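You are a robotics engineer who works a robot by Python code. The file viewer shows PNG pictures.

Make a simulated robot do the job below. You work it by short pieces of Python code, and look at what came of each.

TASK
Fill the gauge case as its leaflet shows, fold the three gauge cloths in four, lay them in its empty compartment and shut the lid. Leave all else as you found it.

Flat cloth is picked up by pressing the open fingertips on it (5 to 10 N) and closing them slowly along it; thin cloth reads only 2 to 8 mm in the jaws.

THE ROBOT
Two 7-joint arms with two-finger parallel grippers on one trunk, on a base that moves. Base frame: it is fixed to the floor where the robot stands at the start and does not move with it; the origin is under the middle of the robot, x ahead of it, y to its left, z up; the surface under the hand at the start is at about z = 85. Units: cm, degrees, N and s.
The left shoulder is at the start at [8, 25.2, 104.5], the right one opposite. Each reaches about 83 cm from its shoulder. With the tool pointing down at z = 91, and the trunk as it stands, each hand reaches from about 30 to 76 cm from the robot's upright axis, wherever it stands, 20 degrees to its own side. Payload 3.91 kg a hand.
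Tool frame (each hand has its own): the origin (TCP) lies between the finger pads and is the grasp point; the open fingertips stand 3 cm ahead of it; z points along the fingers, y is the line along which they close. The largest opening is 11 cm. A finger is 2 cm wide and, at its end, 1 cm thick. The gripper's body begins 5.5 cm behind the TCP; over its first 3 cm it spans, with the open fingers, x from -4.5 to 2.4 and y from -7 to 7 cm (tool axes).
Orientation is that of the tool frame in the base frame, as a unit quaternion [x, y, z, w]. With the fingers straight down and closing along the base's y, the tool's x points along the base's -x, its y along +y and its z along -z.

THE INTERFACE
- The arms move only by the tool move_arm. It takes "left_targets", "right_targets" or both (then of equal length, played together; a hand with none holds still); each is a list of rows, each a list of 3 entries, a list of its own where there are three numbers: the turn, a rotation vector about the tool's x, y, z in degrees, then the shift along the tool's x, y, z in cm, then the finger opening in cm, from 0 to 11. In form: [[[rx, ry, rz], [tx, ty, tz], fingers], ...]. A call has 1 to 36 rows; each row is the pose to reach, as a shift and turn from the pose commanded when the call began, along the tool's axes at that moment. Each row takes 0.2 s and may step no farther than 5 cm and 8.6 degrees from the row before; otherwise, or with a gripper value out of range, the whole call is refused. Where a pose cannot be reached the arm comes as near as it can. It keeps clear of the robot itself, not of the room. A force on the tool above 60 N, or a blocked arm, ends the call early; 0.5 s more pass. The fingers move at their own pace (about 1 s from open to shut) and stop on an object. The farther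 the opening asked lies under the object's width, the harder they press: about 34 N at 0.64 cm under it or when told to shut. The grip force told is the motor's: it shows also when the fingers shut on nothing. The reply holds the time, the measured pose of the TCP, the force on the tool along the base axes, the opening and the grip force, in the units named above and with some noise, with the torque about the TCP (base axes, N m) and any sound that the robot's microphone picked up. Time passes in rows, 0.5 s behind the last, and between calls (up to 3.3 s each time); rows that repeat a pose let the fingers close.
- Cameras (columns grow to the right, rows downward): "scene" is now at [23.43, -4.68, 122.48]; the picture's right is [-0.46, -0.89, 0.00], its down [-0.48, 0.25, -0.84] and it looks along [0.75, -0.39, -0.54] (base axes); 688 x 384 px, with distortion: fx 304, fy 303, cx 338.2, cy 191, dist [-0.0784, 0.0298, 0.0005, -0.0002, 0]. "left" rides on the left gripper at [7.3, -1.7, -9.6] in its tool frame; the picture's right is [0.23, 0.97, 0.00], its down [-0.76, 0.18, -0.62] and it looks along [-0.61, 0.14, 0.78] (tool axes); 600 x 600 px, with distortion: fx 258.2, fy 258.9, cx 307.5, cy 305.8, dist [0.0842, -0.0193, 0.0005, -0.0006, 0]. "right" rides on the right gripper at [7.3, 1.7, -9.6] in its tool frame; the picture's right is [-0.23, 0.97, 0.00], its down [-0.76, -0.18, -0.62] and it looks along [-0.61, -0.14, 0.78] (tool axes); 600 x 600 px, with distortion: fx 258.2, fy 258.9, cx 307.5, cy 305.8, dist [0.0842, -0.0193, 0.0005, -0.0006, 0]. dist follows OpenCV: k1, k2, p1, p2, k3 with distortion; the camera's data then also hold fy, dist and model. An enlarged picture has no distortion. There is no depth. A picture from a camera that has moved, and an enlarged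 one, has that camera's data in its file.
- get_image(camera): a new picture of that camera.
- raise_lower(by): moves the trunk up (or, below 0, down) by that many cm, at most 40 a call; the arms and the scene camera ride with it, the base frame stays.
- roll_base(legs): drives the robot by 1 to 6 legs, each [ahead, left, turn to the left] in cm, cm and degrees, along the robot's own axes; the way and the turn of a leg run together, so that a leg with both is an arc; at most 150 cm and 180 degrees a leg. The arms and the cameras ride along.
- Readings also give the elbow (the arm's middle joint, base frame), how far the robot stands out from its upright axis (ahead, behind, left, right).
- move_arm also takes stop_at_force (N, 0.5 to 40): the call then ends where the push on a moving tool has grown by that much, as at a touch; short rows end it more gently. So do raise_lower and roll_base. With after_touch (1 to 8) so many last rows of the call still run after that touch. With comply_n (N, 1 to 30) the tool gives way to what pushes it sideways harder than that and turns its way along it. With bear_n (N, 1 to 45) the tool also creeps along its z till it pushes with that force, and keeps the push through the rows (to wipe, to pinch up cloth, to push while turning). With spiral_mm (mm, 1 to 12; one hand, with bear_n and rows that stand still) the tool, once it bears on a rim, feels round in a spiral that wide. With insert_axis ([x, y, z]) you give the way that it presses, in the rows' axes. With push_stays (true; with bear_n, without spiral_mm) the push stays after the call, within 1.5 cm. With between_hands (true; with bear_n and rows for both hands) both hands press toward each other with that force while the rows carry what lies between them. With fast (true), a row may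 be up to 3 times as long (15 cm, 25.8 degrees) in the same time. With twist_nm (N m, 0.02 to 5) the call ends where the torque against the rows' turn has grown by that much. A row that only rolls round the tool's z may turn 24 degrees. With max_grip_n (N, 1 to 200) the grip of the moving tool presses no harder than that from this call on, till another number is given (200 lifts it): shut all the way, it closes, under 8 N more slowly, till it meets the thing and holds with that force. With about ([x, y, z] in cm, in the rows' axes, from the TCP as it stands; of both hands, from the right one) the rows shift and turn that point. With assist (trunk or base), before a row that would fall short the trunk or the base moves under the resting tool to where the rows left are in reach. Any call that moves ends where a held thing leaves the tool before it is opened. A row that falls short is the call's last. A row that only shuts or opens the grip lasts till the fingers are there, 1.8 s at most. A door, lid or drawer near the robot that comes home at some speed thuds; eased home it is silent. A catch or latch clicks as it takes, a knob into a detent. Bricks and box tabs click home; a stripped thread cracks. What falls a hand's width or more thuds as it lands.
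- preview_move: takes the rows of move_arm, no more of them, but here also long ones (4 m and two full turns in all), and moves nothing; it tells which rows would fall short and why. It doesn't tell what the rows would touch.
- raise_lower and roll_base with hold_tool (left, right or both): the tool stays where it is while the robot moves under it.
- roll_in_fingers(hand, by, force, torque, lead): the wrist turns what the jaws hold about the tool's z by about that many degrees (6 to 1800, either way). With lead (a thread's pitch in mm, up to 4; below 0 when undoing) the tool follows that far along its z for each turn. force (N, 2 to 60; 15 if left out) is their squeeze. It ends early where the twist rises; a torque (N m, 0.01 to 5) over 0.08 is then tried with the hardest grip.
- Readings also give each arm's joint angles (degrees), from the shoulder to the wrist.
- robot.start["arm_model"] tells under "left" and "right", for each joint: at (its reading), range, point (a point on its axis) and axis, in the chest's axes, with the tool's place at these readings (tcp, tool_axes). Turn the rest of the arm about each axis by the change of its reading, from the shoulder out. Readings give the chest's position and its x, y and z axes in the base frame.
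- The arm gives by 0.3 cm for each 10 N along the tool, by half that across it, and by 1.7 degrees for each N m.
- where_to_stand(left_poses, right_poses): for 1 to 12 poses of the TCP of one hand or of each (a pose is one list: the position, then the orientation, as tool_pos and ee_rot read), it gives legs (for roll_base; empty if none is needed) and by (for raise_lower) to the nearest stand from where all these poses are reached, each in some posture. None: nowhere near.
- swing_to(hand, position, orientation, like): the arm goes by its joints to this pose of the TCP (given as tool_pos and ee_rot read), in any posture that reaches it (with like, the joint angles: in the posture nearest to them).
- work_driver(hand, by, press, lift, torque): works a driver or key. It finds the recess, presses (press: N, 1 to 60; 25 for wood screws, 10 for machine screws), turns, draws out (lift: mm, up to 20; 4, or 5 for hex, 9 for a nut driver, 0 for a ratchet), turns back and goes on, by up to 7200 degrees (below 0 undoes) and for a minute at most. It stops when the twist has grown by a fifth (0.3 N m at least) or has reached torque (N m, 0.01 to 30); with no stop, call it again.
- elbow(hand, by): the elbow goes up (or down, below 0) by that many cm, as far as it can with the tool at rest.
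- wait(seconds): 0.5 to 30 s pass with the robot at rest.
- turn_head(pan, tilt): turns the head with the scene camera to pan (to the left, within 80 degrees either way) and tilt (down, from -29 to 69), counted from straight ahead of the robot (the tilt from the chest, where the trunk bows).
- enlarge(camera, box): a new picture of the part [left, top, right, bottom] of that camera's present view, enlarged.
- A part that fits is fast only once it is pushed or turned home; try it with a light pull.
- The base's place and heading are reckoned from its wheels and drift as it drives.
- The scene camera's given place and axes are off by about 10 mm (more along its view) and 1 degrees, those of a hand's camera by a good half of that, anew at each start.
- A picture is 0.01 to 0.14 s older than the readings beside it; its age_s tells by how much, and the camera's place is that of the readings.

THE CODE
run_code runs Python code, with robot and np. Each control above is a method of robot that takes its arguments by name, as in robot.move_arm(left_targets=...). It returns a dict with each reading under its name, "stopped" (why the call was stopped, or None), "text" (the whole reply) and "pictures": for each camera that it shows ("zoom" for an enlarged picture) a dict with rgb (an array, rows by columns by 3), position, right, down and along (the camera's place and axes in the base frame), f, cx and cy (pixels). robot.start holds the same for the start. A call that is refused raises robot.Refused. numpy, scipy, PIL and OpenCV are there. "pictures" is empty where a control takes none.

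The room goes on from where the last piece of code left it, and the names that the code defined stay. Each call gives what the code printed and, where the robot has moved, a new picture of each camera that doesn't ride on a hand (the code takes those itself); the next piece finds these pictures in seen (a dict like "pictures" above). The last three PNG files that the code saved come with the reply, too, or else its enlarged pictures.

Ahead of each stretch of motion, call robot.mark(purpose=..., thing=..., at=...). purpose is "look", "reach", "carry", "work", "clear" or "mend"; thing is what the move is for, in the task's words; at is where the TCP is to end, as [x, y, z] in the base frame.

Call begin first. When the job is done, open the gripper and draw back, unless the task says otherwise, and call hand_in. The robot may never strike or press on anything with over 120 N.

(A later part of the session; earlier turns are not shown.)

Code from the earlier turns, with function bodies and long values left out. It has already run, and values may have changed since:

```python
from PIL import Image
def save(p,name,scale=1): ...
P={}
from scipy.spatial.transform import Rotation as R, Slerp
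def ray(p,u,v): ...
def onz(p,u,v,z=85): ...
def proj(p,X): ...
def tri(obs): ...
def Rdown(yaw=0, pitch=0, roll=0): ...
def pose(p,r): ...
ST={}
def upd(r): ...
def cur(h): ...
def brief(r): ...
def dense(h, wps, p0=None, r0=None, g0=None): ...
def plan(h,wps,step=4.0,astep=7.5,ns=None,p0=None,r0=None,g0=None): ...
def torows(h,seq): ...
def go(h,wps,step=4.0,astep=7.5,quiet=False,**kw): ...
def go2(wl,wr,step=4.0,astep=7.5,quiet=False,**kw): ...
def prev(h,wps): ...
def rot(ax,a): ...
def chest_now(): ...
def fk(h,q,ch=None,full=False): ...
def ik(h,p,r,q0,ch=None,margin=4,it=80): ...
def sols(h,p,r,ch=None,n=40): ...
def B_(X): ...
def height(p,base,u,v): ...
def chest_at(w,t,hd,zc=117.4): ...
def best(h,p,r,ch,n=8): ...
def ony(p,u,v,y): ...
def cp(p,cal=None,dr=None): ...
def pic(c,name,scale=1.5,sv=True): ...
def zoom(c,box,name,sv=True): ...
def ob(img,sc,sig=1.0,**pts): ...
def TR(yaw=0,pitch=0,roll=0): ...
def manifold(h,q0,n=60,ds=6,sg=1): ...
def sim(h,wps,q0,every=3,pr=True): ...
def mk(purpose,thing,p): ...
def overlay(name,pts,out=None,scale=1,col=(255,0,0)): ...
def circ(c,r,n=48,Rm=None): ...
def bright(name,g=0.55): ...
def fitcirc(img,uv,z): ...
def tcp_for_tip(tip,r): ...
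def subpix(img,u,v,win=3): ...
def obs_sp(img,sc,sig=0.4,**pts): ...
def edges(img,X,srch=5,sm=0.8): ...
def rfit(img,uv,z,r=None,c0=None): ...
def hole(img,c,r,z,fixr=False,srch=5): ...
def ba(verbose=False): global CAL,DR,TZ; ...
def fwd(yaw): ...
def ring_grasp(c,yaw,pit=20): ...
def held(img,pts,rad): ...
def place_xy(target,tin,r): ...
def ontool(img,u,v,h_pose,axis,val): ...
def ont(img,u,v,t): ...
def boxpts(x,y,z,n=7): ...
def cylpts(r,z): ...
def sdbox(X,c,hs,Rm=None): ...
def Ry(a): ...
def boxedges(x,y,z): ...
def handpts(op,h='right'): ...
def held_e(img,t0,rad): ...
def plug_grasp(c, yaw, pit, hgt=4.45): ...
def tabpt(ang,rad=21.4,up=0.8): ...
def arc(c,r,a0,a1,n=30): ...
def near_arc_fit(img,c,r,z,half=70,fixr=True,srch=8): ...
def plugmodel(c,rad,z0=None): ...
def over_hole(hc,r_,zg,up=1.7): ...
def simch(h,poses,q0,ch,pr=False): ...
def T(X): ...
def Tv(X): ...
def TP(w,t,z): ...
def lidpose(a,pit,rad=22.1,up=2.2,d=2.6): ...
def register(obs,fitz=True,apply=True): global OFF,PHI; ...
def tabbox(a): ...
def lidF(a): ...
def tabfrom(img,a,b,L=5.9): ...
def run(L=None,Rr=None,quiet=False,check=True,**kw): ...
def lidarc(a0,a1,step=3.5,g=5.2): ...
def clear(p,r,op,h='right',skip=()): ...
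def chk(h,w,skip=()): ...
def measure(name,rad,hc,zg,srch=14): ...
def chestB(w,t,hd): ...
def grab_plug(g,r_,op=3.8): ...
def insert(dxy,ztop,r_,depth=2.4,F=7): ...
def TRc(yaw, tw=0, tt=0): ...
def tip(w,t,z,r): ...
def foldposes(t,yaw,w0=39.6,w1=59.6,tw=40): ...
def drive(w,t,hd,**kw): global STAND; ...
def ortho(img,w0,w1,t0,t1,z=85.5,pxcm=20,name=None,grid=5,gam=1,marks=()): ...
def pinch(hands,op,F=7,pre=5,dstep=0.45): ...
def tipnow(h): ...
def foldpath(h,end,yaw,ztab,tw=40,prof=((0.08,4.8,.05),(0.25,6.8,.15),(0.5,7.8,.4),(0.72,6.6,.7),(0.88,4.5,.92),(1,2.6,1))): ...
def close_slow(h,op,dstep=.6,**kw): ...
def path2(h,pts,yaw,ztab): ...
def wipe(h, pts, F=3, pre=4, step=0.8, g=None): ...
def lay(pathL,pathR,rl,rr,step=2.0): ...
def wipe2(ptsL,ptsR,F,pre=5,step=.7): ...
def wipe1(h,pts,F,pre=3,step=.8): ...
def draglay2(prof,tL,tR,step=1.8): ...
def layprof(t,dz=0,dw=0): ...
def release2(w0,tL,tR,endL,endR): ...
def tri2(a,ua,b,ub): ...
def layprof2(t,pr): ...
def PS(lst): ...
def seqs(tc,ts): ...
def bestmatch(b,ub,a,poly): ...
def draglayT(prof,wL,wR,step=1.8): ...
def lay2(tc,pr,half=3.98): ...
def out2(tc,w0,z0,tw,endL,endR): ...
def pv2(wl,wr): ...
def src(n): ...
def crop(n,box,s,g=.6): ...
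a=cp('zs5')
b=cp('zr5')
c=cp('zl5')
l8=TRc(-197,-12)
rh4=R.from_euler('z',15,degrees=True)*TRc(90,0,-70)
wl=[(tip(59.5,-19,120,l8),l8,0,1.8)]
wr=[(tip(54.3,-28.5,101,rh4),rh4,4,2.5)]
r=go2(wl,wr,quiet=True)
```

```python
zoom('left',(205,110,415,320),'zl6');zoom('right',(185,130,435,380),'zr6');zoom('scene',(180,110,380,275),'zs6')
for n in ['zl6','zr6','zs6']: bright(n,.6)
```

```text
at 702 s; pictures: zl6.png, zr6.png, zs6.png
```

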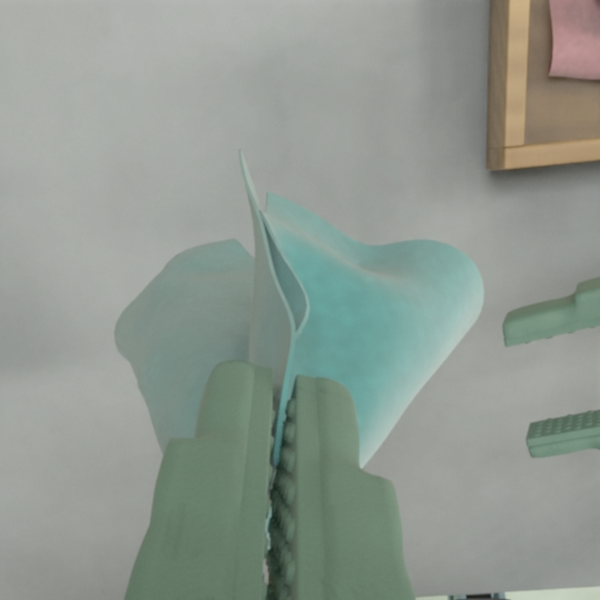

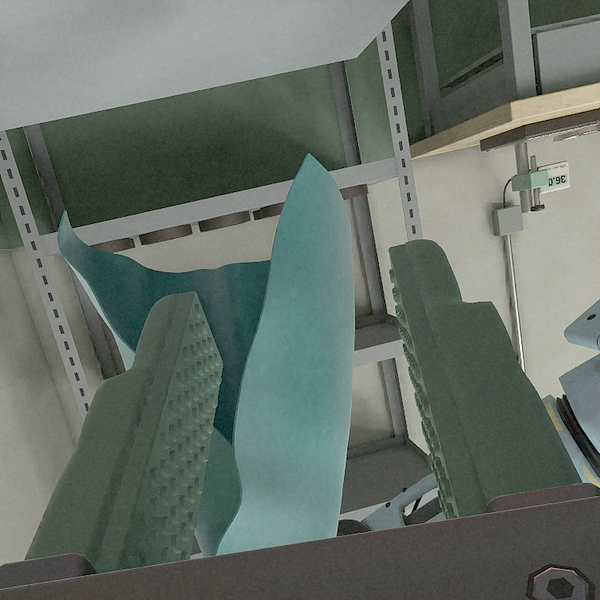

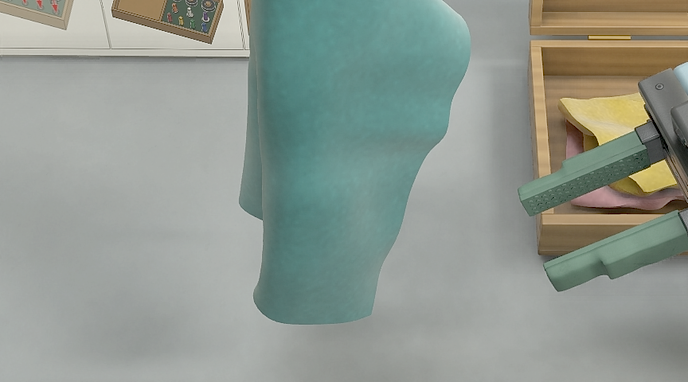

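```python
a=cp('zs6');b=cp('zr6');c=cp('zl6')
print('C3',tri2(a,(372,315),b,(310,154)));print('C4',tri2(c,(235,239),b,(65,211)))
edge=[(372,315),(375,290),(383,262),(398,236),(408,200),(424,160),(445,137),(452,105),(470,62)]
for ub in [(295,180),(280,210),(270,265),(258,325),(240,380),(233,440),(241,490)]: print(ub,bestmatch(b,ub,a,edge))
bot=[(372,315),(340,321),(300,324),(275,322),(258,310),(253,296),(262,270)]
for ub in [(328,172),(342,197),(352,240)]: print('bottom',ub,bestmatch(b,ub,a,bot))
print(tipnow('right'),Tv(rh4.apply([0,0,1])))
```

```text
C3 (array([ 51.4, -19.1,  97.5]), np.float64(0.01))
C4 (array([ 60.9, -16.3,  97.4]), np.float64(1.27))
(295, 180) (array([ 52.1, -19.2,  98.2]), np.float64(0.02), array([374., 298.]))
(280, 210) (array([ 52.8, -19.5,  99.1]), np.float64(0.01), array([378., 278.]))
(270, 265) (array([ 53.7, -20.2, 100.8]), np.float64(0.02), array([390., 250.]))
(258, 325) (array([ 54.6, -21. , 102.5]), np.float64(0.04), array([403., 220.]))
(240, 380) (array([ 55.6, -21.6, 104. ]), np.float64(0.03), array([413., 187.]))
(233, 440) (array([ 56.4, -22.4, 105.7]), np.float64(0.01), array([428., 155.]))
(241, 490) (array([ 56.5, -23.4, 107.1]), np.float64(0.0), array([445., 136.]))
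bottom (328, 172) (array([ 50.9, -19.2,  98.3]), np.float64(0.12), array([372., 315.]))
bottom (342, 197) (array([ 50.5, -19. ,  99.1]), np.float64(0.0), array([365., 316.]))
bottom (352, 240) (array([ 49.3, -14.6, 101. ]), np.float64(0.01), array([272., 320.]))
[ 54.29 -28.53 101.1 ] [-0.24  0.91 -0.34]
at 702 s; pictures: none, as the robot has not moved
```

```python
rh5=R.from_euler('z',27,degrees=True)*TRc(90,0,-77);d5=Tv(rh5.apply([0,0,1]));print(d5)
G=np.array([51.75,-17.9,100.0])
wr=[(tip(*(G-5*d5),rh5),rh5,4,2),(tip(*G,rh5),rh5,4,1.1)]
print(robot.preview_move(right_targets=torows('right',plan('right',wr)[0]))['text'][:300])
mk('mend','teal gauge cloth',wr[-1][0])
r=go('right',wr,quiet=True);print(tipnow('right'))
zoom('right',(205,140,415,350),'zr7');zoom('scene',(215,170,375,275),'zs7')
for n in ['zr7','zs7']: bright(n,.6)
```

```text
[-0.44  0.87 -0.22]
every row is in reach
[ 51.75 -17.88 100.05]
at 704 s; pictures: scene, zr7.png, zs7.png
```

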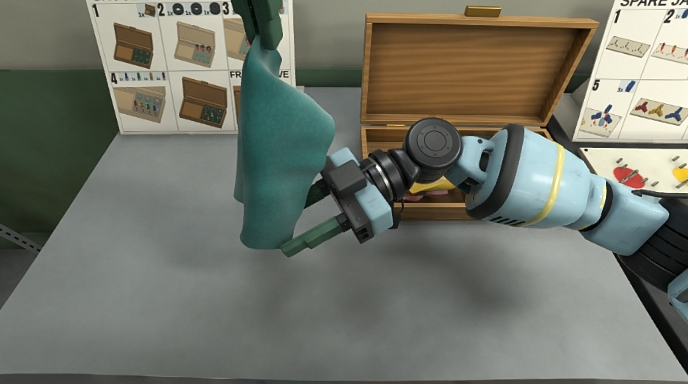

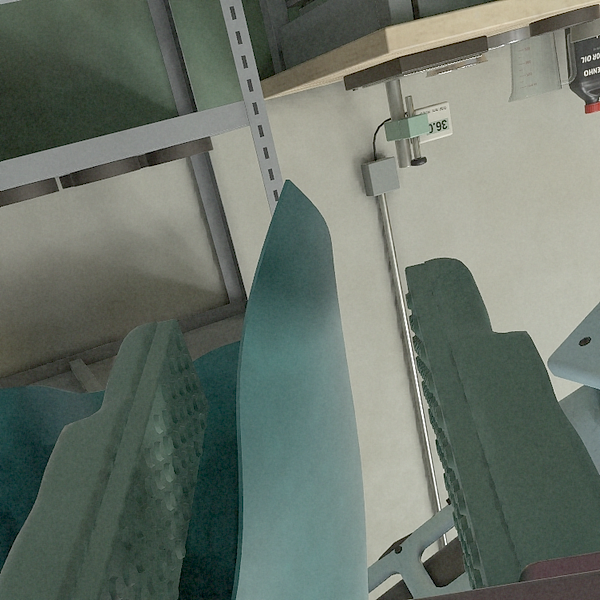

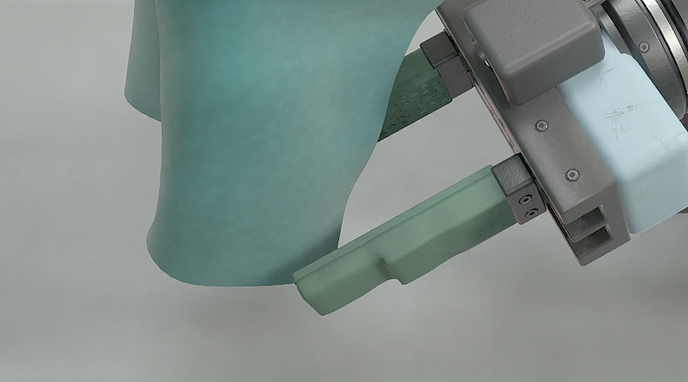

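```python
a=cp('zs7');b=cp('zr7')
edge=[(330,275),(338,248),(343,208),(358,178),(378,142),(390,100),(403,55)]
tp=tipnow('right');nn=Tv(rh5.apply([0,1,0]));xx=Tv(rh5.apply([1,0,0]))
ds=[]
for ub in [(288,180),(270,225),(255,275),(242,340),(236,420),(238,500)]:
    m=bestmatch(b,ub,a,edge);q=m[0]-tp;print(ub,m[0],m[1],'depth',round(-q@d5,2),'across',round(q@nn,2),'up',round(q@xx,2));ds.append((-q@d5,q@xx))
```

```text
(288, 180) [ 51.6 -18.9  97.3] 0.02 depth 0.2 across 0.59 up 2.87
(270, 225) [ 52.2 -19.2  97.9] 0.01 depth 0.86 across 0.19 up 2.41
(255, 275) [ 52.7 -19.3  98.5] 0.01 depth 1.3 across -0.21 up 1.89
(242, 340) [ 53.2 -19.5  99.3] 0.01 depth 1.88 across -0.56 up 1.2
(236, 420) [ 53.8 -20.  100.3] 0.02 depth 2.8 across -0.87 up 0.39
(238, 500) [ 54.2 -20.6 101.3] 0.0 depth 3.72 across -0.95 up -0.42
at 704 s; pictures: none, as the robot has not moved
```

```python
mk('mend','teal gauge cloth',cur('right')[0])
r=close_slow('right',4,dstep=.9)
assert 0.12<r['right_gripper_width']<0.5
wl=[];wr=[]
Rz=lambda a:R.from_euler('z',a,degrees=True)
for pl,a,pr,b in [((59,-13,118,),TRc(-170,-8),(53,-22.5,103),Rz(18)*TRc(90,0,-55)),
                  ((58,-8.5,112),TRc(-130,-3,10),(55.5,-26,110),Rz(8)*TRc(90,-4,-25)),
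                  ((57,-11,105),TRc(-95,0,35),(58.5,-23.5,119),TRc(90,-12,0))]:
    wl.append((tip(*pl,a),a,0,2.5));wr.append((tip(*pr,b),b,0,2.5))
a=TRc(-93,0,40);a2=TRc(-90,0,66);b=TRc(90,-14,0)
wl+= [(tip(57,-10.8,104.8,a),a,2.6,.4),(tip(56,-7,104,TRc(-90,0,52)),TRc(-90,0,52),3.2,2.5),(tip(55,-9,101.5,a2),a2,3.2,2)]
wr+= [(tip(58.6,-23.5,119.1,b),b,0,1),(tip(59,-23.5,119.5,b),b,0,1),(tip(59,-23.5,119.6,b),b,0,1)]
print(pv2(wl,wr))
mk('mend','teal gauge cloth',wr[-1][0])
r=go2(wl,wr,quiet=True);print(r['left_gripper_width'],r['right_gripper_width'],r['right_grip_force'])
```

```text
right w 0.18 g 34.2 F [1.6, -0.4, 0.2] None
every row is in reach
3.24 0.18 34.6
at 711 s; pictures: scene
```

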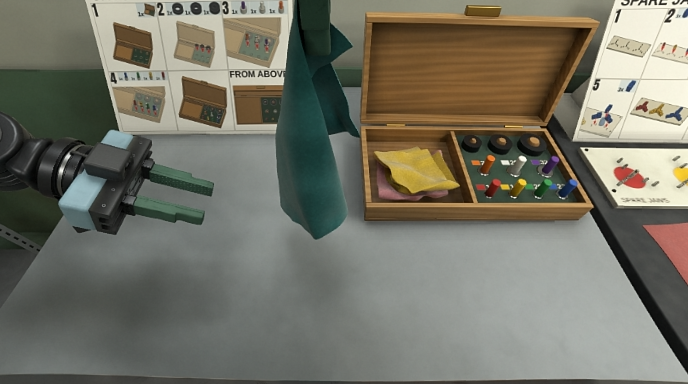

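```python
zoom('left',(175,130,435,390),'zl8');zoom('right',(185,130,435,380),'zr8');zoom('scene',(220,10,420,260),'zs8')
for n in ['zl8','zr8','zs8']: bright(n,.55)
```

```text
at 714 s; pictures: zl8.png, zr8.png, zs8.png
```

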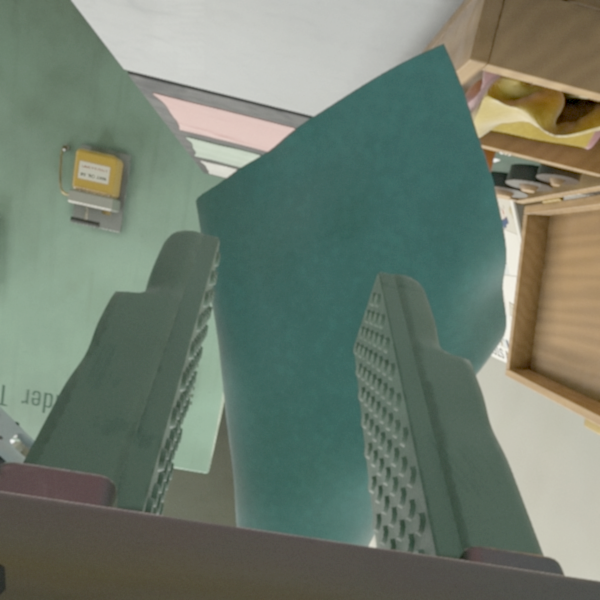

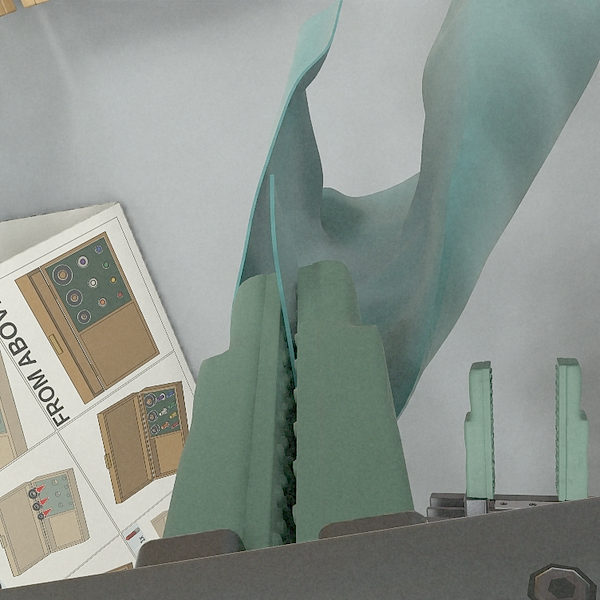

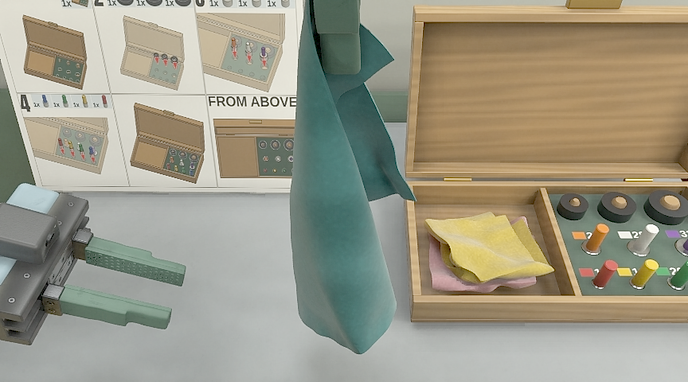

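```python
pic('right','r8',scale=1.5);bright('r8',.6)
a=cp('zs8');c=cp('zl8')
for ul in [(197,200),(443,45),(505,335)]:
    for us in [(415,200),(360,353),(300,320),(397,300),(372,200)]:
        X,e=tri2(a,us,c,ul)
        if e<1.5: print(ul,us,X,e,np.linalg.norm(X-tipnow('right')))
print(tipnow('right'),tipnow('left'))
```

```text
(197, 200) (360, 353) [ 51.3 -24.2  99.3] 0.16 21.68790484099868
(443, 45) (300, 320) [ 58.8 -17.5  92.9] 0.62 27.28171997084079
(505, 335) (372, 200) [ 66.9 -24.8 102.2] 0.58 19.04229527367885
[ 59.1  -23.46 119.52] [ 55.05  -8.98 101.54]
at 714 s; pictures: r8.png
```

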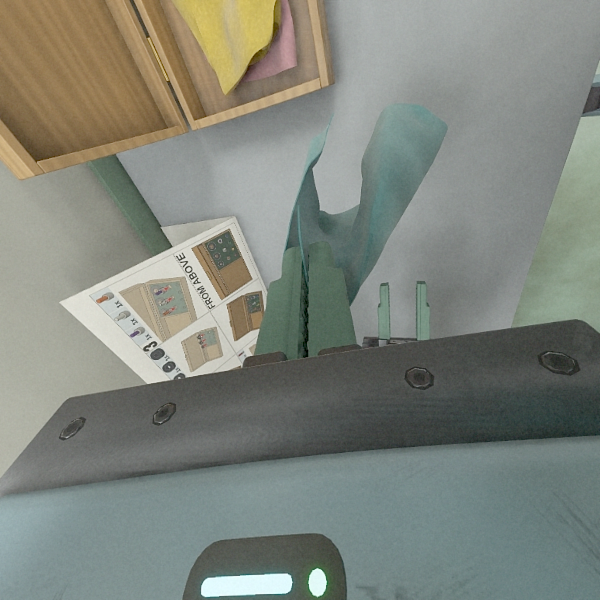

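```python
zoom('right',(285,80,465,260),'zr9');zoom('scene',(260,140,380,250),'zs9');zoom('left',(215,120,405,310),'zl9')
for n in ['zr9','zs9','zl9']:
    im=P[n]['rgb'].astype(float);g=im.mean(2,keepdims=True);lo,hi=np.percentile(g,[1,99]);Image.fromarray((255*np.clip((im-lo+10)/(hi-lo+10),0,1)**.75).astype(np.uint8)).save(n+'.png')
```

```text
at 714 s; pictures: zr9.png, zs9.png, zl9.png
```

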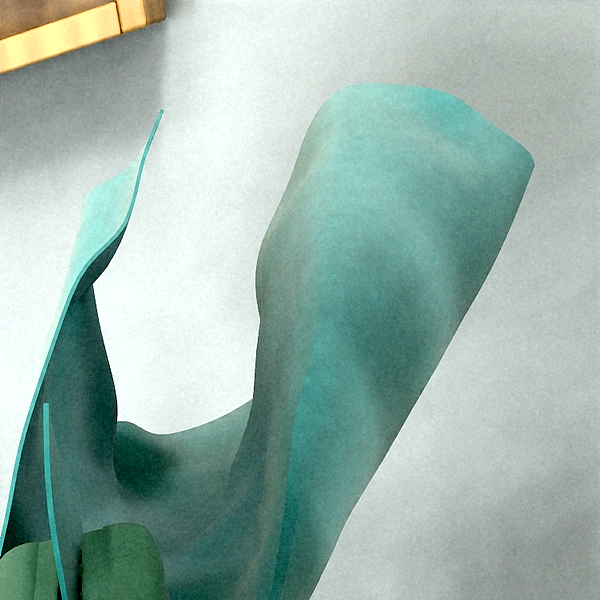

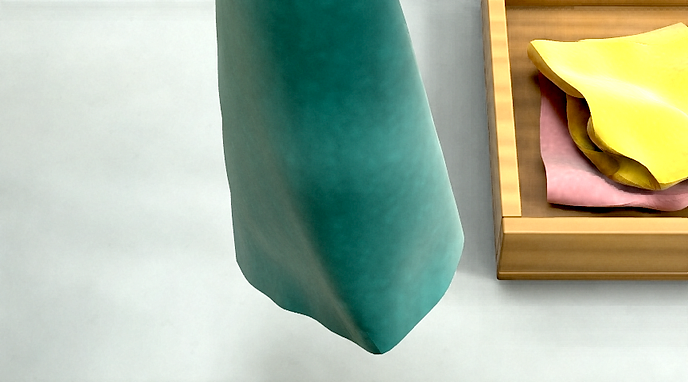

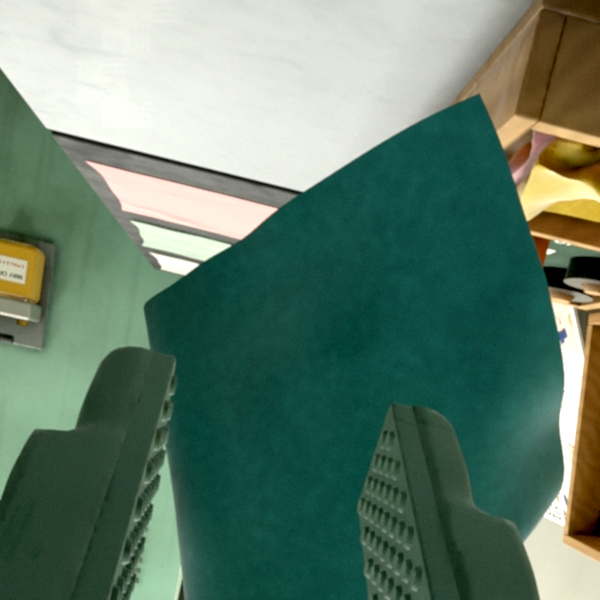

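```python
a=cp('zs9');b=cp('zr9');c=cp('zl9');a8=cp('zs8');tp=tipnow('right')
def pr_(n,x): print(n,x[0],x[1],'dist',round(float(np.linalg.norm(x[0]-tp)),1))
pr_('low corner',tri2(b,(120,422),c,(480,95)))
pr_('C4',tri2(b,(163,110),a8,(415,200)))
pr_('lobe pt',tri2(b,(533,160),a,(378,353)))
pr_('lobe right',tri2(b,(345,86),a,(463,245)))
pr_('lobe right2',tri2(b,(440,92),a,(445,292)))
pr_('far lobe',tri2(b,(88,195),a8,(372,200)))
pr_('own corner',tri2(b,(46,403),a8,(394,58)))
print('cam l',T(c['position']),'cam r',T(b['position']))
for uv in [(250,402),(165,433),(257,290),(300,150)]:
    print(uv,[T(onz(b,*uv,z)).round(1).tolist() for z in (92,95,98,101)])
```

```text
low corner [ 62.  -17.3  93.9] 6.18 dist 26.5
C4 [ 58.6 -28.3 109.7] 0.16 dist 11.0
lobe pt [ 50.6 -24.3 100.5] 0.26 dist 20.9
lobe right [ 55.4 -27.1 100.2] 0.09 dist 20.0
lobe right2 [ 53.  -26.5 100.7] 0.02 dist 20.0
far lobe [ 61.4 -25.9 106.8] 1.9 dist 13.2
own corner [ 58.7 -26.4 120.1] 0.32 dist 3.0
cam l [ 53.97   4.68 100.65] cam r [ 54.74 -30.1  130.79]
(250, 402) [[59.9, -15.8, 91.8], [59.5, -16.9, 94.8], [59.1, -18.0, 97.8], [58.7, -19.1, 100.8]]
(165, 433) [[63.8, -15.0, 91.8], [63.1, -16.2, 94.8], [62.4, -17.3, 97.8], [61.7, -18.5, 100.8]]
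(257, 290) [[59.2, -20.3, 91.8], [58.8, -21.0, 94.8], [58.5, -21.8, 97.8], [58.1, -22.5, 100.8]]
(300, 150) [[57.2, -24.7, 91.8], [57.0, -25.1, 94.8], [56.8, -25.5, 97.8], [56.6, -25.9, 100.8]]
at 714 s; pictures: none, as the robot has not moved
```

```python
zoom('scene',(270,0,380,150),'zs10');bright('zs10',.5)
zoom('right',(255,170,375,330),'zr10');bright('zr10',.5)
edge=[(415,200),(405,180),(395,160),(380,120),(362,84),(350,60),(335,30)]
for ub in [(163,110),(143,160),(125,215),(75,290),(45,390),(20,480),(0,555)]: print(ub,bestmatch(b,ub,a8,edge))
```

```text
(163, 110) (array([ 58.6, -28.3, 109.7]), np.float64(0.16), array([415., 200.]))
(143, 160) (array([ 59. , -27.7, 110.5]), np.float64(0.01), array([409., 188.]))
(125, 215) (array([ 59.2, -27.1, 111.9]), np.float64(0.01), array([401., 172.]))
(75, 290) (array([ 60. , -26.3, 113.3]), np.float64(0.03), array([390., 147.]))
(45, 390) (array([ 60.2, -25.3, 115.8]), np.float64(0.0), array([377., 114.]))
(20, 480) (array([ 60.4, -24.5, 117.5]), np.float64(0.03), array([364.,  87.]))
(0, 555) (array([ 60.6, -23.8, 118.8]), np.float64(0.02), array([352.,  65.]))
at 714 s; pictures: zs10.png, zr10.png
```

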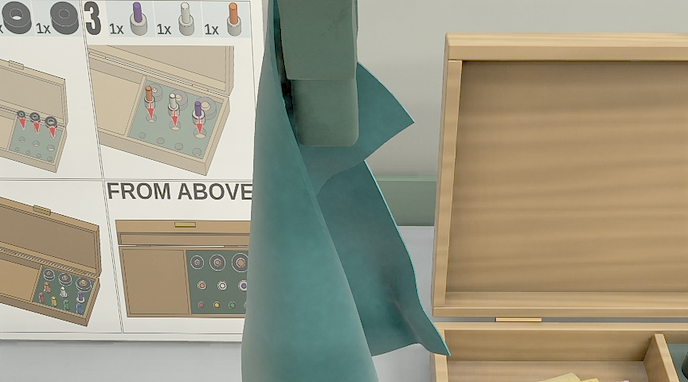

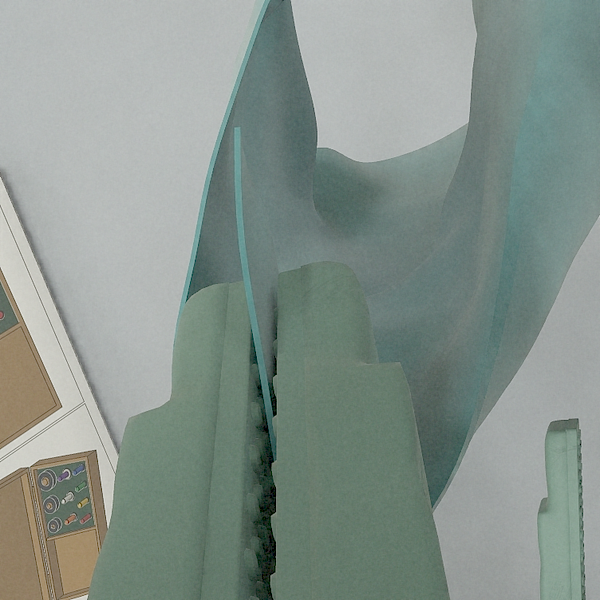

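```python
for yaw,tw,w_ in [(175,-50,64),(175,-45,64),(170,-40,63)]:
    b=TRc(yaw,tw,0)
    wr=[(tip(w_,-20,120,b),b,0,2)]
    print(yaw,tw,robot.preview_move(right_targets=torows('right',plan('right',wr)[0]))['text'][:300])
```

```text
175 -50 every row is in reach
175 -45 every row is in reach
170 -40 every row is in reach
at 714 s; pictures: scene
```

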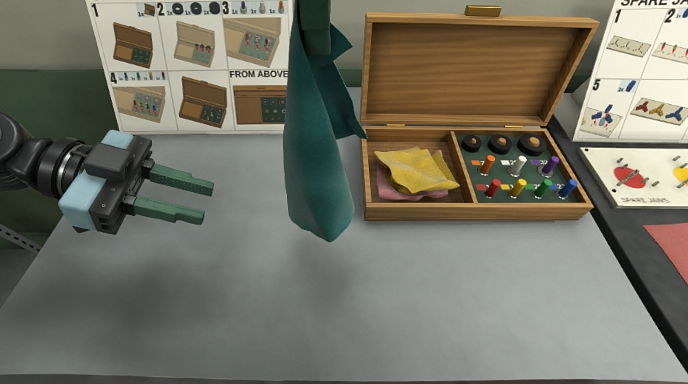

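```python
b=TRc(175,-50,0)
wr=[(tip(64,-20,120,b),b,0,2)]
mk('mend','teal gauge cloth',wr[-1][0])
r=go('right',wr,astep=6.5,quiet=True);print(r['right_gripper_width'])
```

```text
0.18
at 717 s; pictures: scene
```

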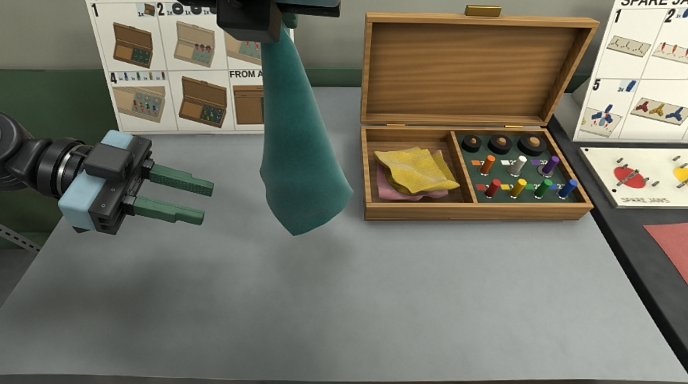

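```python
def show(n,g=.7):
    im=P[n]['rgb'].astype(float);gr=im.mean(2,keepdims=True);lo,hi=np.percentile(gr,[1,99]);Image.fromarray((255*np.clip((im-lo+12)/(hi-lo+12),0,1)**g).astype(np.uint8)).save(n+'.png')
zoom('left',(225,110,525,410),'zl11');zoom('right',(165,130,445,410),'zr11');zoom('scene',(200,0,400,240),'zs11')
for n in ['zl11','zr11','zs11']: show(n)
```

```text
at 718 s; pictures: zl11.png, zr11.png, zs11.png
```

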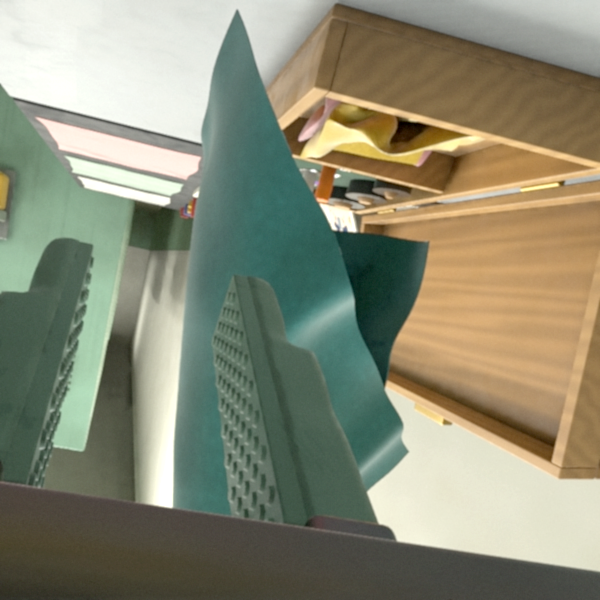

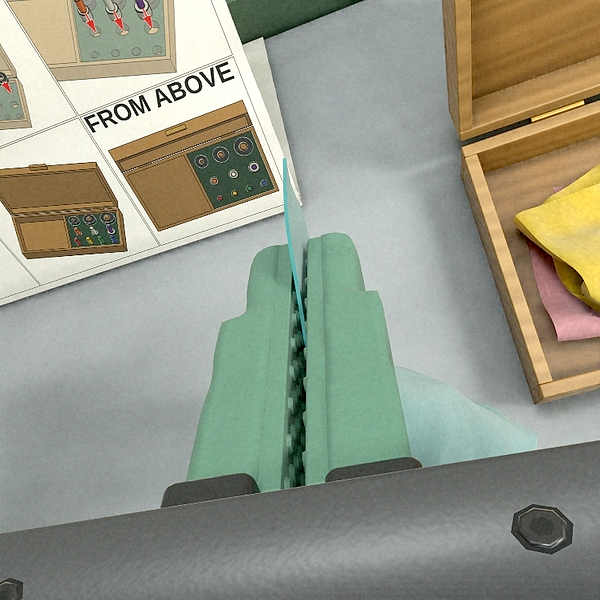

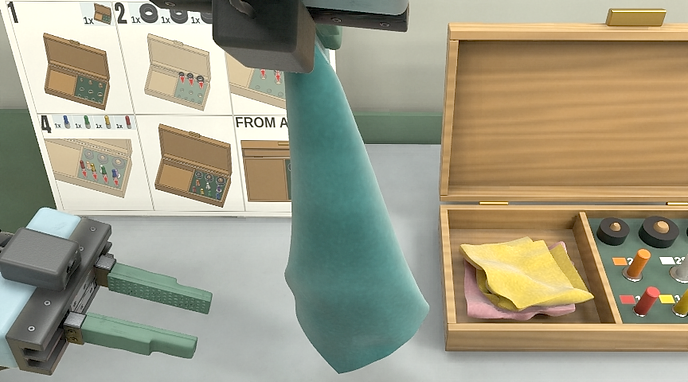

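```python
c=cp('zl11');a=cp('zs11')
for nm,uv in [('C2',(409,452)),('C2 edge',(370,487)),('kink',(355,305)),('C4',(429,242)),('low',(237,10))]:
    o,d=ray(c,*uv);o=T(o);d=Tv(d);print(nm,[np.round(o+d*(t_-o[1])/d[1],1).tolist() for t_ in(-15,-18,-21,-24)])
print(tri2(c,(237,10),a,(338,373)),tri2(c,(237,10),a,(297,320)),tri2(c,(203,130),a,(338,373)),tri2(c,(203,130),a,(429,307)))
for yaw,tilt,w_,t_ in [(215,-45,60,-20),(230,-45,60,-20),(245,-45,60,-20),(260,-45,60,-20),(270,-50,60,-20)]:
    b=Rz(yaw-180)*TRc(180,tilt,0)
    wr=[(tip(w_,t_,119,b),b,0,2)]
    print(yaw,robot.preview_move(right_targets=torows('right',plan('right',wr)[0]))['text'][:200])
print(ST['right_joints'] if 'right_joints' in ST else [k for k in ST])
```

```text
C2 [[66.9, -15.0, 106.2], [68.8, -18.0, 107.0], [70.8, -21.0, 107.9], [72.8, -24.0, 108.7]]
C2 edge [[65.7, -15.0, 107.9], [67.5, -18.0, 109.1], [69.2, -21.0, 110.2], [71.0, -24.0, 111.3]]
kink [[62.9, -15.0, 100.9], [64.2, -18.0, 100.9], [65.6, -21.0, 100.9], [67.0, -24.0, 101.0]]
C4 [[65.0, -15.0, 98.1], [66.7, -18.0, 97.7], [68.4, -21.0, 97.3], [70.0, -24.0, 96.9]]
low [[56.2, -15.0, 92.5], [56.6, -18.0, 91.2], [56.9, -21.0, 90.0], [57.3, -24.0, 88.7]]
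(array([ 56.6, -18.3,  91.1]), np.float64(0.03)) (array([ 58.1, -14.1,  94.2]), np.float64(4.72)) (array([ 55.6, -18.9,  94.9]), np.float64(1.71)) (array([ 59.1, -27.2,  95. ]), np.float64(5.0))
215 every row is in reach
230 every row is in reach
245 every row is in reach
260 every row is in reach
270 right hand would fall short: row 12, 13 (row 12: joint 7 at its end (1 is at the shoulder); short by 0.1 cm and 4.0 degrees; another posture of the arm reaches the last pose; with assist the robot loo
['stopped', 'text', 'time', 'left_tool_pos', 'left_ee_rot', 'left_contact_force', 'left_wrist_torque', 'left_gripper_width', 'left_grip_force', 'left_joint angles', 'left_elbow', 'right_tool_pos', 'right_ee_rot', 'right_contact_force', 'right_wrist_torque', 'right_gripper_width', 'right_grip_force', 'right_joint angles', 'right_elbow', 'trunk travel left (down, up)', 'robot x, y, heading', 'stands out', 'chest position', 'chest axes', 'head pan, tilt', 'arm_model', "left joints allow a turn about the tool's z of", 'taken', "right joints allow a turn about the tool's z of", 'a touch in row 3; it went on from row 6', 'left_mean force', 'right_mean force', 'stopped in row 7 (right hand)', 'stopped in row 6 (right hand)', 'stopped in row 3 (right hand)', 'heard', 'stopped in row 4 (right hand)', 'stopped in row 5 (right hand)', 'right hand out of reach, approached as far as the arm can', 'stopped in row 17 (right hand)', 'stops so far', 'stopped in leg 1']
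at 718 s; pictures: scene
```

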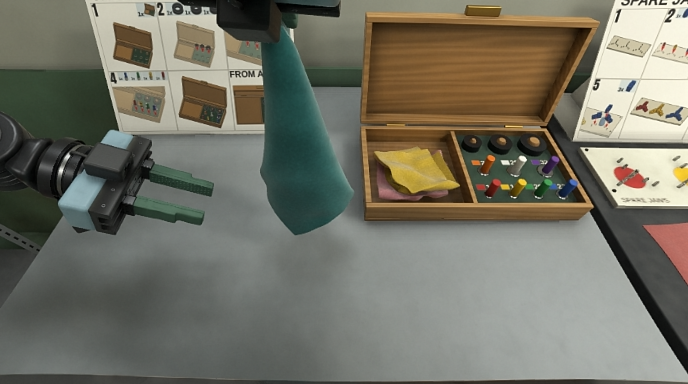

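```python
b=Rz(70)*TRc(180,-47,0)
a=Rz(-6)*TRc(-90,0,72)
wr=[(tip(58,-22,118,b),b,0,1.2)]
wl=[(tip(57,-7.5,106.5,a),a,3.6,1)]
print(pv2(wl,wr))
mk('mend','teal gauge cloth',wl[-1][0])
r=go2(wl,wr,astep=6.5,quiet=True);print(r['right_gripper_width'])
```

```text
every row is in reach
0.18
at 722 s; pictures: scene
```

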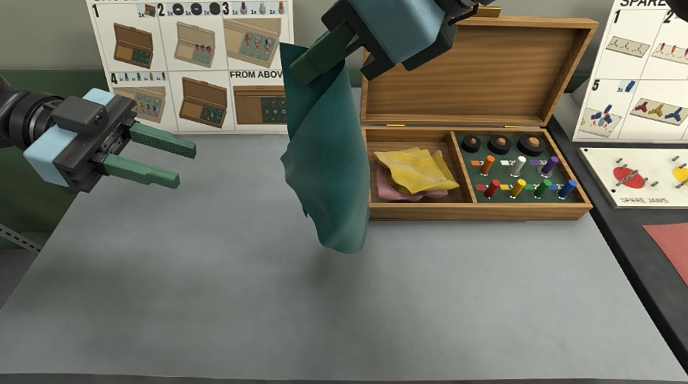

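```python
zoom('left',(185,120,435,370),'zl12');zoom('scene',(190,20,390,240),'zs12')
for n in ['zl12','zs12']: show(n)
```

```text
at 723 s; pictures: zl12.png, zs12.png
```

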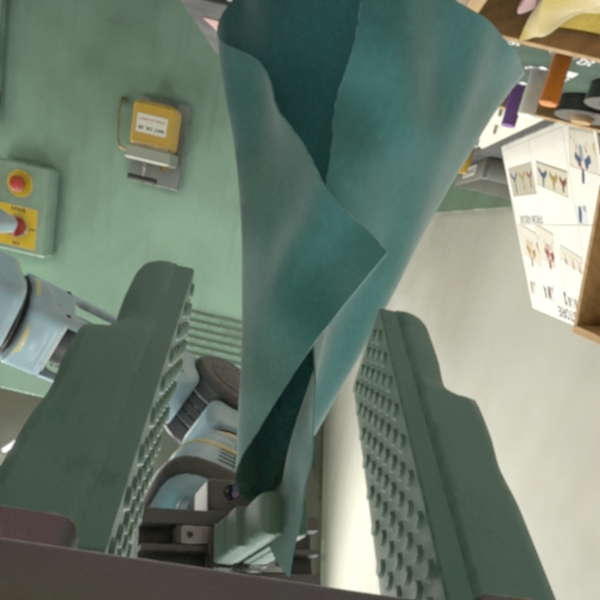

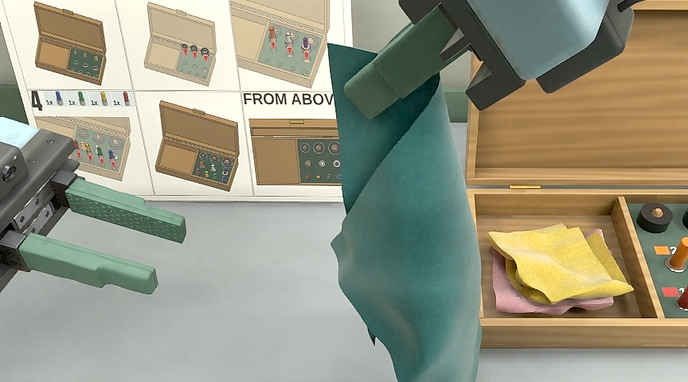

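```python
a=cp('zs12');c=cp('zl12')
C2,e=tri2(a,(332,245),c,(386,252));print('C2',C2,e)
e1=[(332,245),(340,232),(347,215),(362,190),(385,160),(410,128),(435,95)]
for ul in [(365,280),(340,312),(313,345),(280,398),(240,465)]: print('upper',ul,bestmatch(c,ul,a,e1))
e2=[(332,245),(338,265),(340,285),(352,305),(367,325),(385,345),(395,375)]
for ul in [(360,225),(330,190),(300,140),(275,100),(260,62)]: print('lower',ul,bestmatch(c,ul,a,e2))
print(tipnow('left'),tipnow('right'))
zoom('scene',(260,120,340,230),'zs13');show('zs13',.6)
```

```text
C2 [ 59.9 -17.8 104.7] 0.12
upper (365, 280) (array([ 59.4, -18.2, 105.8]), np.float64(0.0), array([335., 241.]))
upper (340, 312) (array([ 58.8, -18.8, 107.3]), np.float64(0.01), array([339., 233.]))
upper (313, 345) (array([ 58.1, -19.4, 108.8]), np.float64(0.0), array([343., 224.]))
upper (280, 398) (array([ 57.2, -20.6, 111.7]), np.float64(0.01), array([355., 201.]))
upper (240, 465) (array([ 56. , -23. , 116.1]), np.float64(0.02), array([389., 155.]))
lower (360, 225) (array([ 58.7, -18.2, 104. ]), np.float64(0.02), array([338., 264.]))
lower (330, 190) (array([ 57.4, -18.5, 103.1]), np.float64(0.02), array([341., 286.]))
lower (300, 140) (array([ 56. , -19.8, 101.6]), np.float64(0.01), array([358., 313.]))
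lower (275, 100) (array([ 54.6, -21.4, 100.2]), np.float64(0.01), array([379., 338.]))
lower (260, 62) (array([ 53.7, -22.1,  98.9]), np.float64(0.01), array([389., 358.]))
[ 56.96  -7.49 106.47] [ 57.98 -21.91 118.01]
at 723 s; pictures: zs13.png
```

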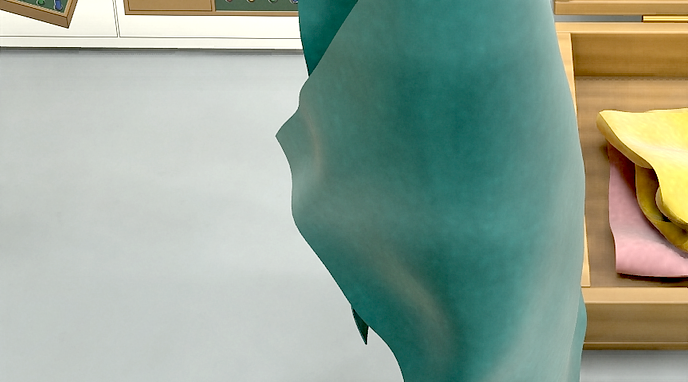

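```python
zoom('left',(215,50,415,250),'zl13');show('zl13',.6)
e3=[(330,45),(336,110),(341,160),(344,200)]
for ul in [(290,575),(303,500),(313,420),(314,370)]: print('far edge',ul,bestmatch(c,ul,a,e3))
for ul in [(328,180),(335,110),(358,20)]:
    o,d=ray(c,*ul);o=T(o);d=Tv(d);print(ul,[np.round(o+d*(t_-o[1])/d[1],1).tolist() for t_ in(-19,-21,-23)])
for az in (-25,-35,-45,-55):
    q=Rz(az)*TRc(-90,0,75);dq=Tv(q.apply([0,0,1]));Gq=np.array([57.3,-19.2,105.8])
    wl=[(tip(*(Gq-6*dq),q),q,4,2),(tip(*Gq,q),q,4,2)]
    print(az,dq,robot.preview_move(left_targets=torows('left',plan('left',wl)[0]))['text'][:200])
```

```text
far edge (290, 575) (array([ 59.4, -20.1, 119.8]), np.float64(0.01), array([330.,  50.]))
far edge (303, 500) (array([ 59.2, -19.8, 115.8]), np.float64(0.01), array([337., 122.]))
far edge (313, 420) (array([ 58.8, -19.7, 112. ]), np.float64(0.03), array([342., 180.]))
far edge (314, 370) (array([ 58.6, -19.6, 110.1]), np.float64(0.62), array([344., 200.]))
(328, 180) [[57.3, -19.0, 102.7], [57.3, -21.0, 102.6], [57.3, -23.0, 102.5]]
(335, 110) [[57.0, -19.0, 100.5], [57.0, -21.0, 100.2], [57.0, -23.0, 99.9]]
(358, 20) [[57.1, -19.0, 97.6], [57.1, -21.0, 97.1], [57.1, -23.0, 96.6]]
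-25 [-0.41 -0.88 -0.26] every row is in reach
-35 [-0.55 -0.79 -0.26] every row is in reach
-45 [-0.68 -0.68 -0.26] every row is in reach
-55 [-0.79 -0.55 -0.26] every row is in reach
at 723 s; pictures: scene, zl13.png
```

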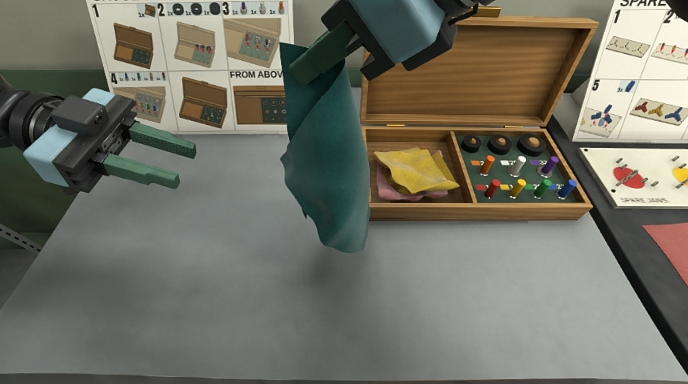

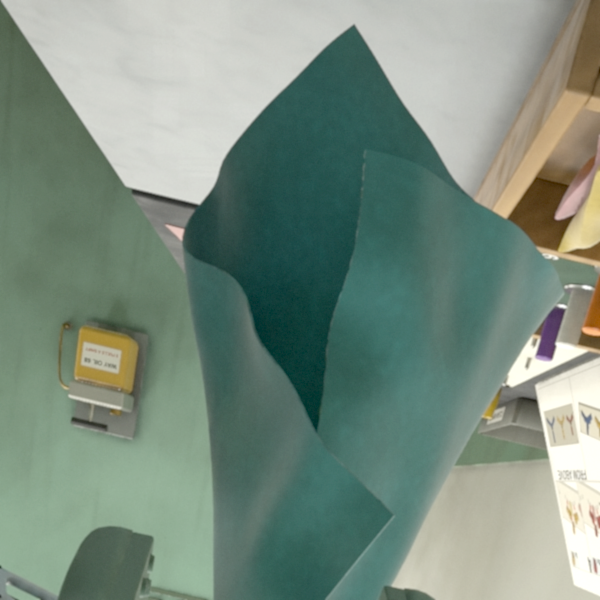

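```python
q=Rz(-58)*TRc(-90,0,69);dq=Tv(q.apply([0,0,1]));Gq=np.array([57.35,-19.0,104.9]);print(dq)
q1=Rz(-32)*TRc(-90,0,70)
wl=[(tip(62,-11,107.2,q1),q1,3.2,2.5),(tip(*(Gq-6.5*dq),q),q,3.2,2),(tip(*(Gq-2.8*dq),q),q,3.2,1.1)]
print(robot.preview_move(left_targets=torows('left',plan('left',wl)[0]))['text'][:200])
mk('mend','teal gauge cloth',tip(*Gq,q))
r=go('left',wl,quiet=True);print(tipnow('left'))
zoom('left',(215,150,395,330),'zl14');zoom('scene',(225,95,345,215),'zs14')
for n in ['zl14','zs14']: show(n,.6)
```

```text
[-0.79 -0.49 -0.36]
every row is in reach
[ 59.6  -17.62 105.9 ]
at 726 s; pictures: scene, zl14.png, zs14.png
```

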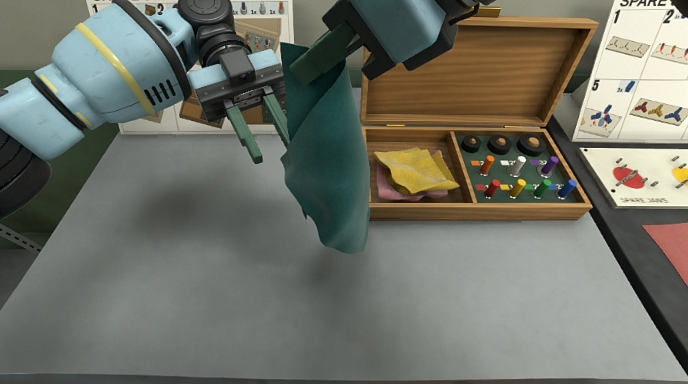

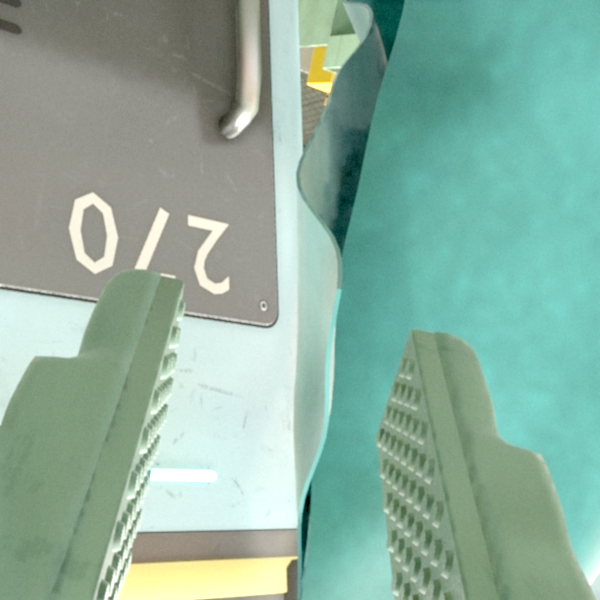

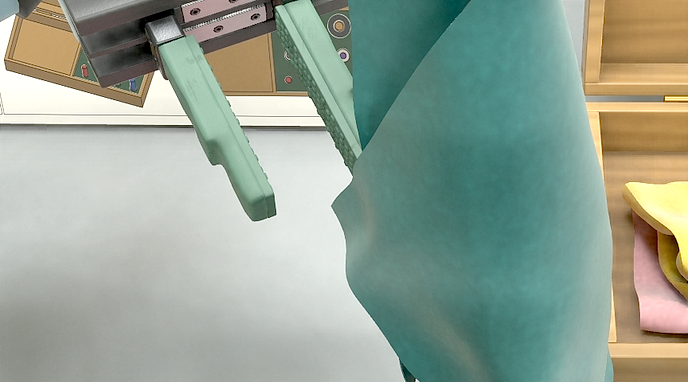

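```python
wl=[(tip(*(Gq+0.2*dq+[0,0,-.1]),q),q,3.2,.8)]
r=go('left',wl,quiet=True);print(tipnow('left'))
zoom('left',(215,130,395,330),'zl15');zoom('scene',(235,105,345,215),'zs15')
for n in ['zl15','zs15']: show(n,.6)
```

```text
[ 57.13 -19.11 104.77]
at 728 s; pictures: scene, zl15.png, zs15.png
```

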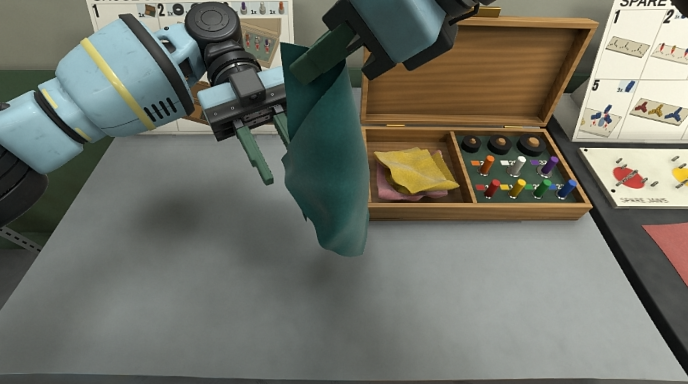

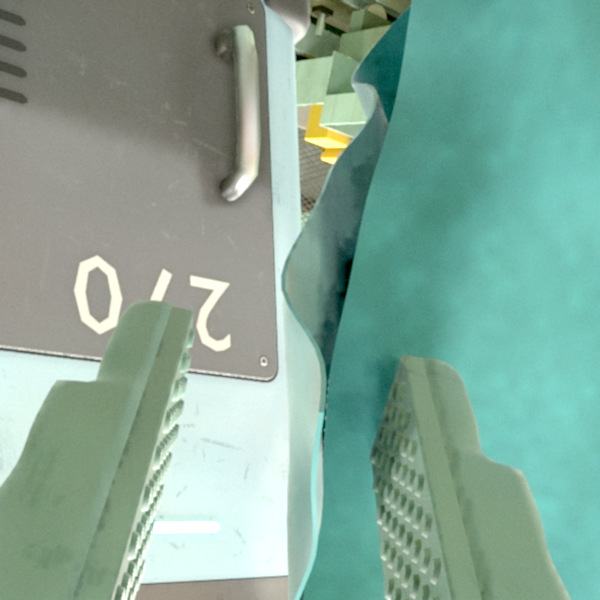

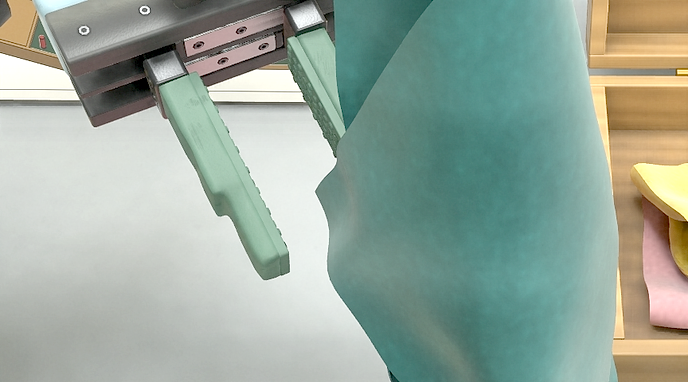

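```python
a=cp('zs15');c=cp('zl15');tp=tipnow('left');nn=Tv(q.apply([0,1,0]));xx=Tv(q.apply([1,0,0]))
m=bestmatch(a,(315,192),c,[(284,285),(300,325),(322,360),(325,395),(318,440),(312,490),(317,540),(305,590)]);v=m[0]-tp;print(m,'depth',round(-v@dq,2),'across',round(v@nn,2),'x',round(v@xx,2))
if -v@dq>2.0:
    r=close_slow('left',3.2,dstep=.8)
    zoom('left',(215,130,395,330),'zl16');zoom('scene',(235,105,345,215),'zs16')
    for n in ['zl16','zs16']: show(n,.6)
```

```text
(array([ 59.8, -17.8, 104.8]), np.float64(0.01), array([321., 419.])) depth 2.77 across 0.31 x 1.03
left w 0.18 g 34.7 F [1.4, -2.1, -2.4] None
at 730 s; pictures: scene, zl16.png, zs16.png
```

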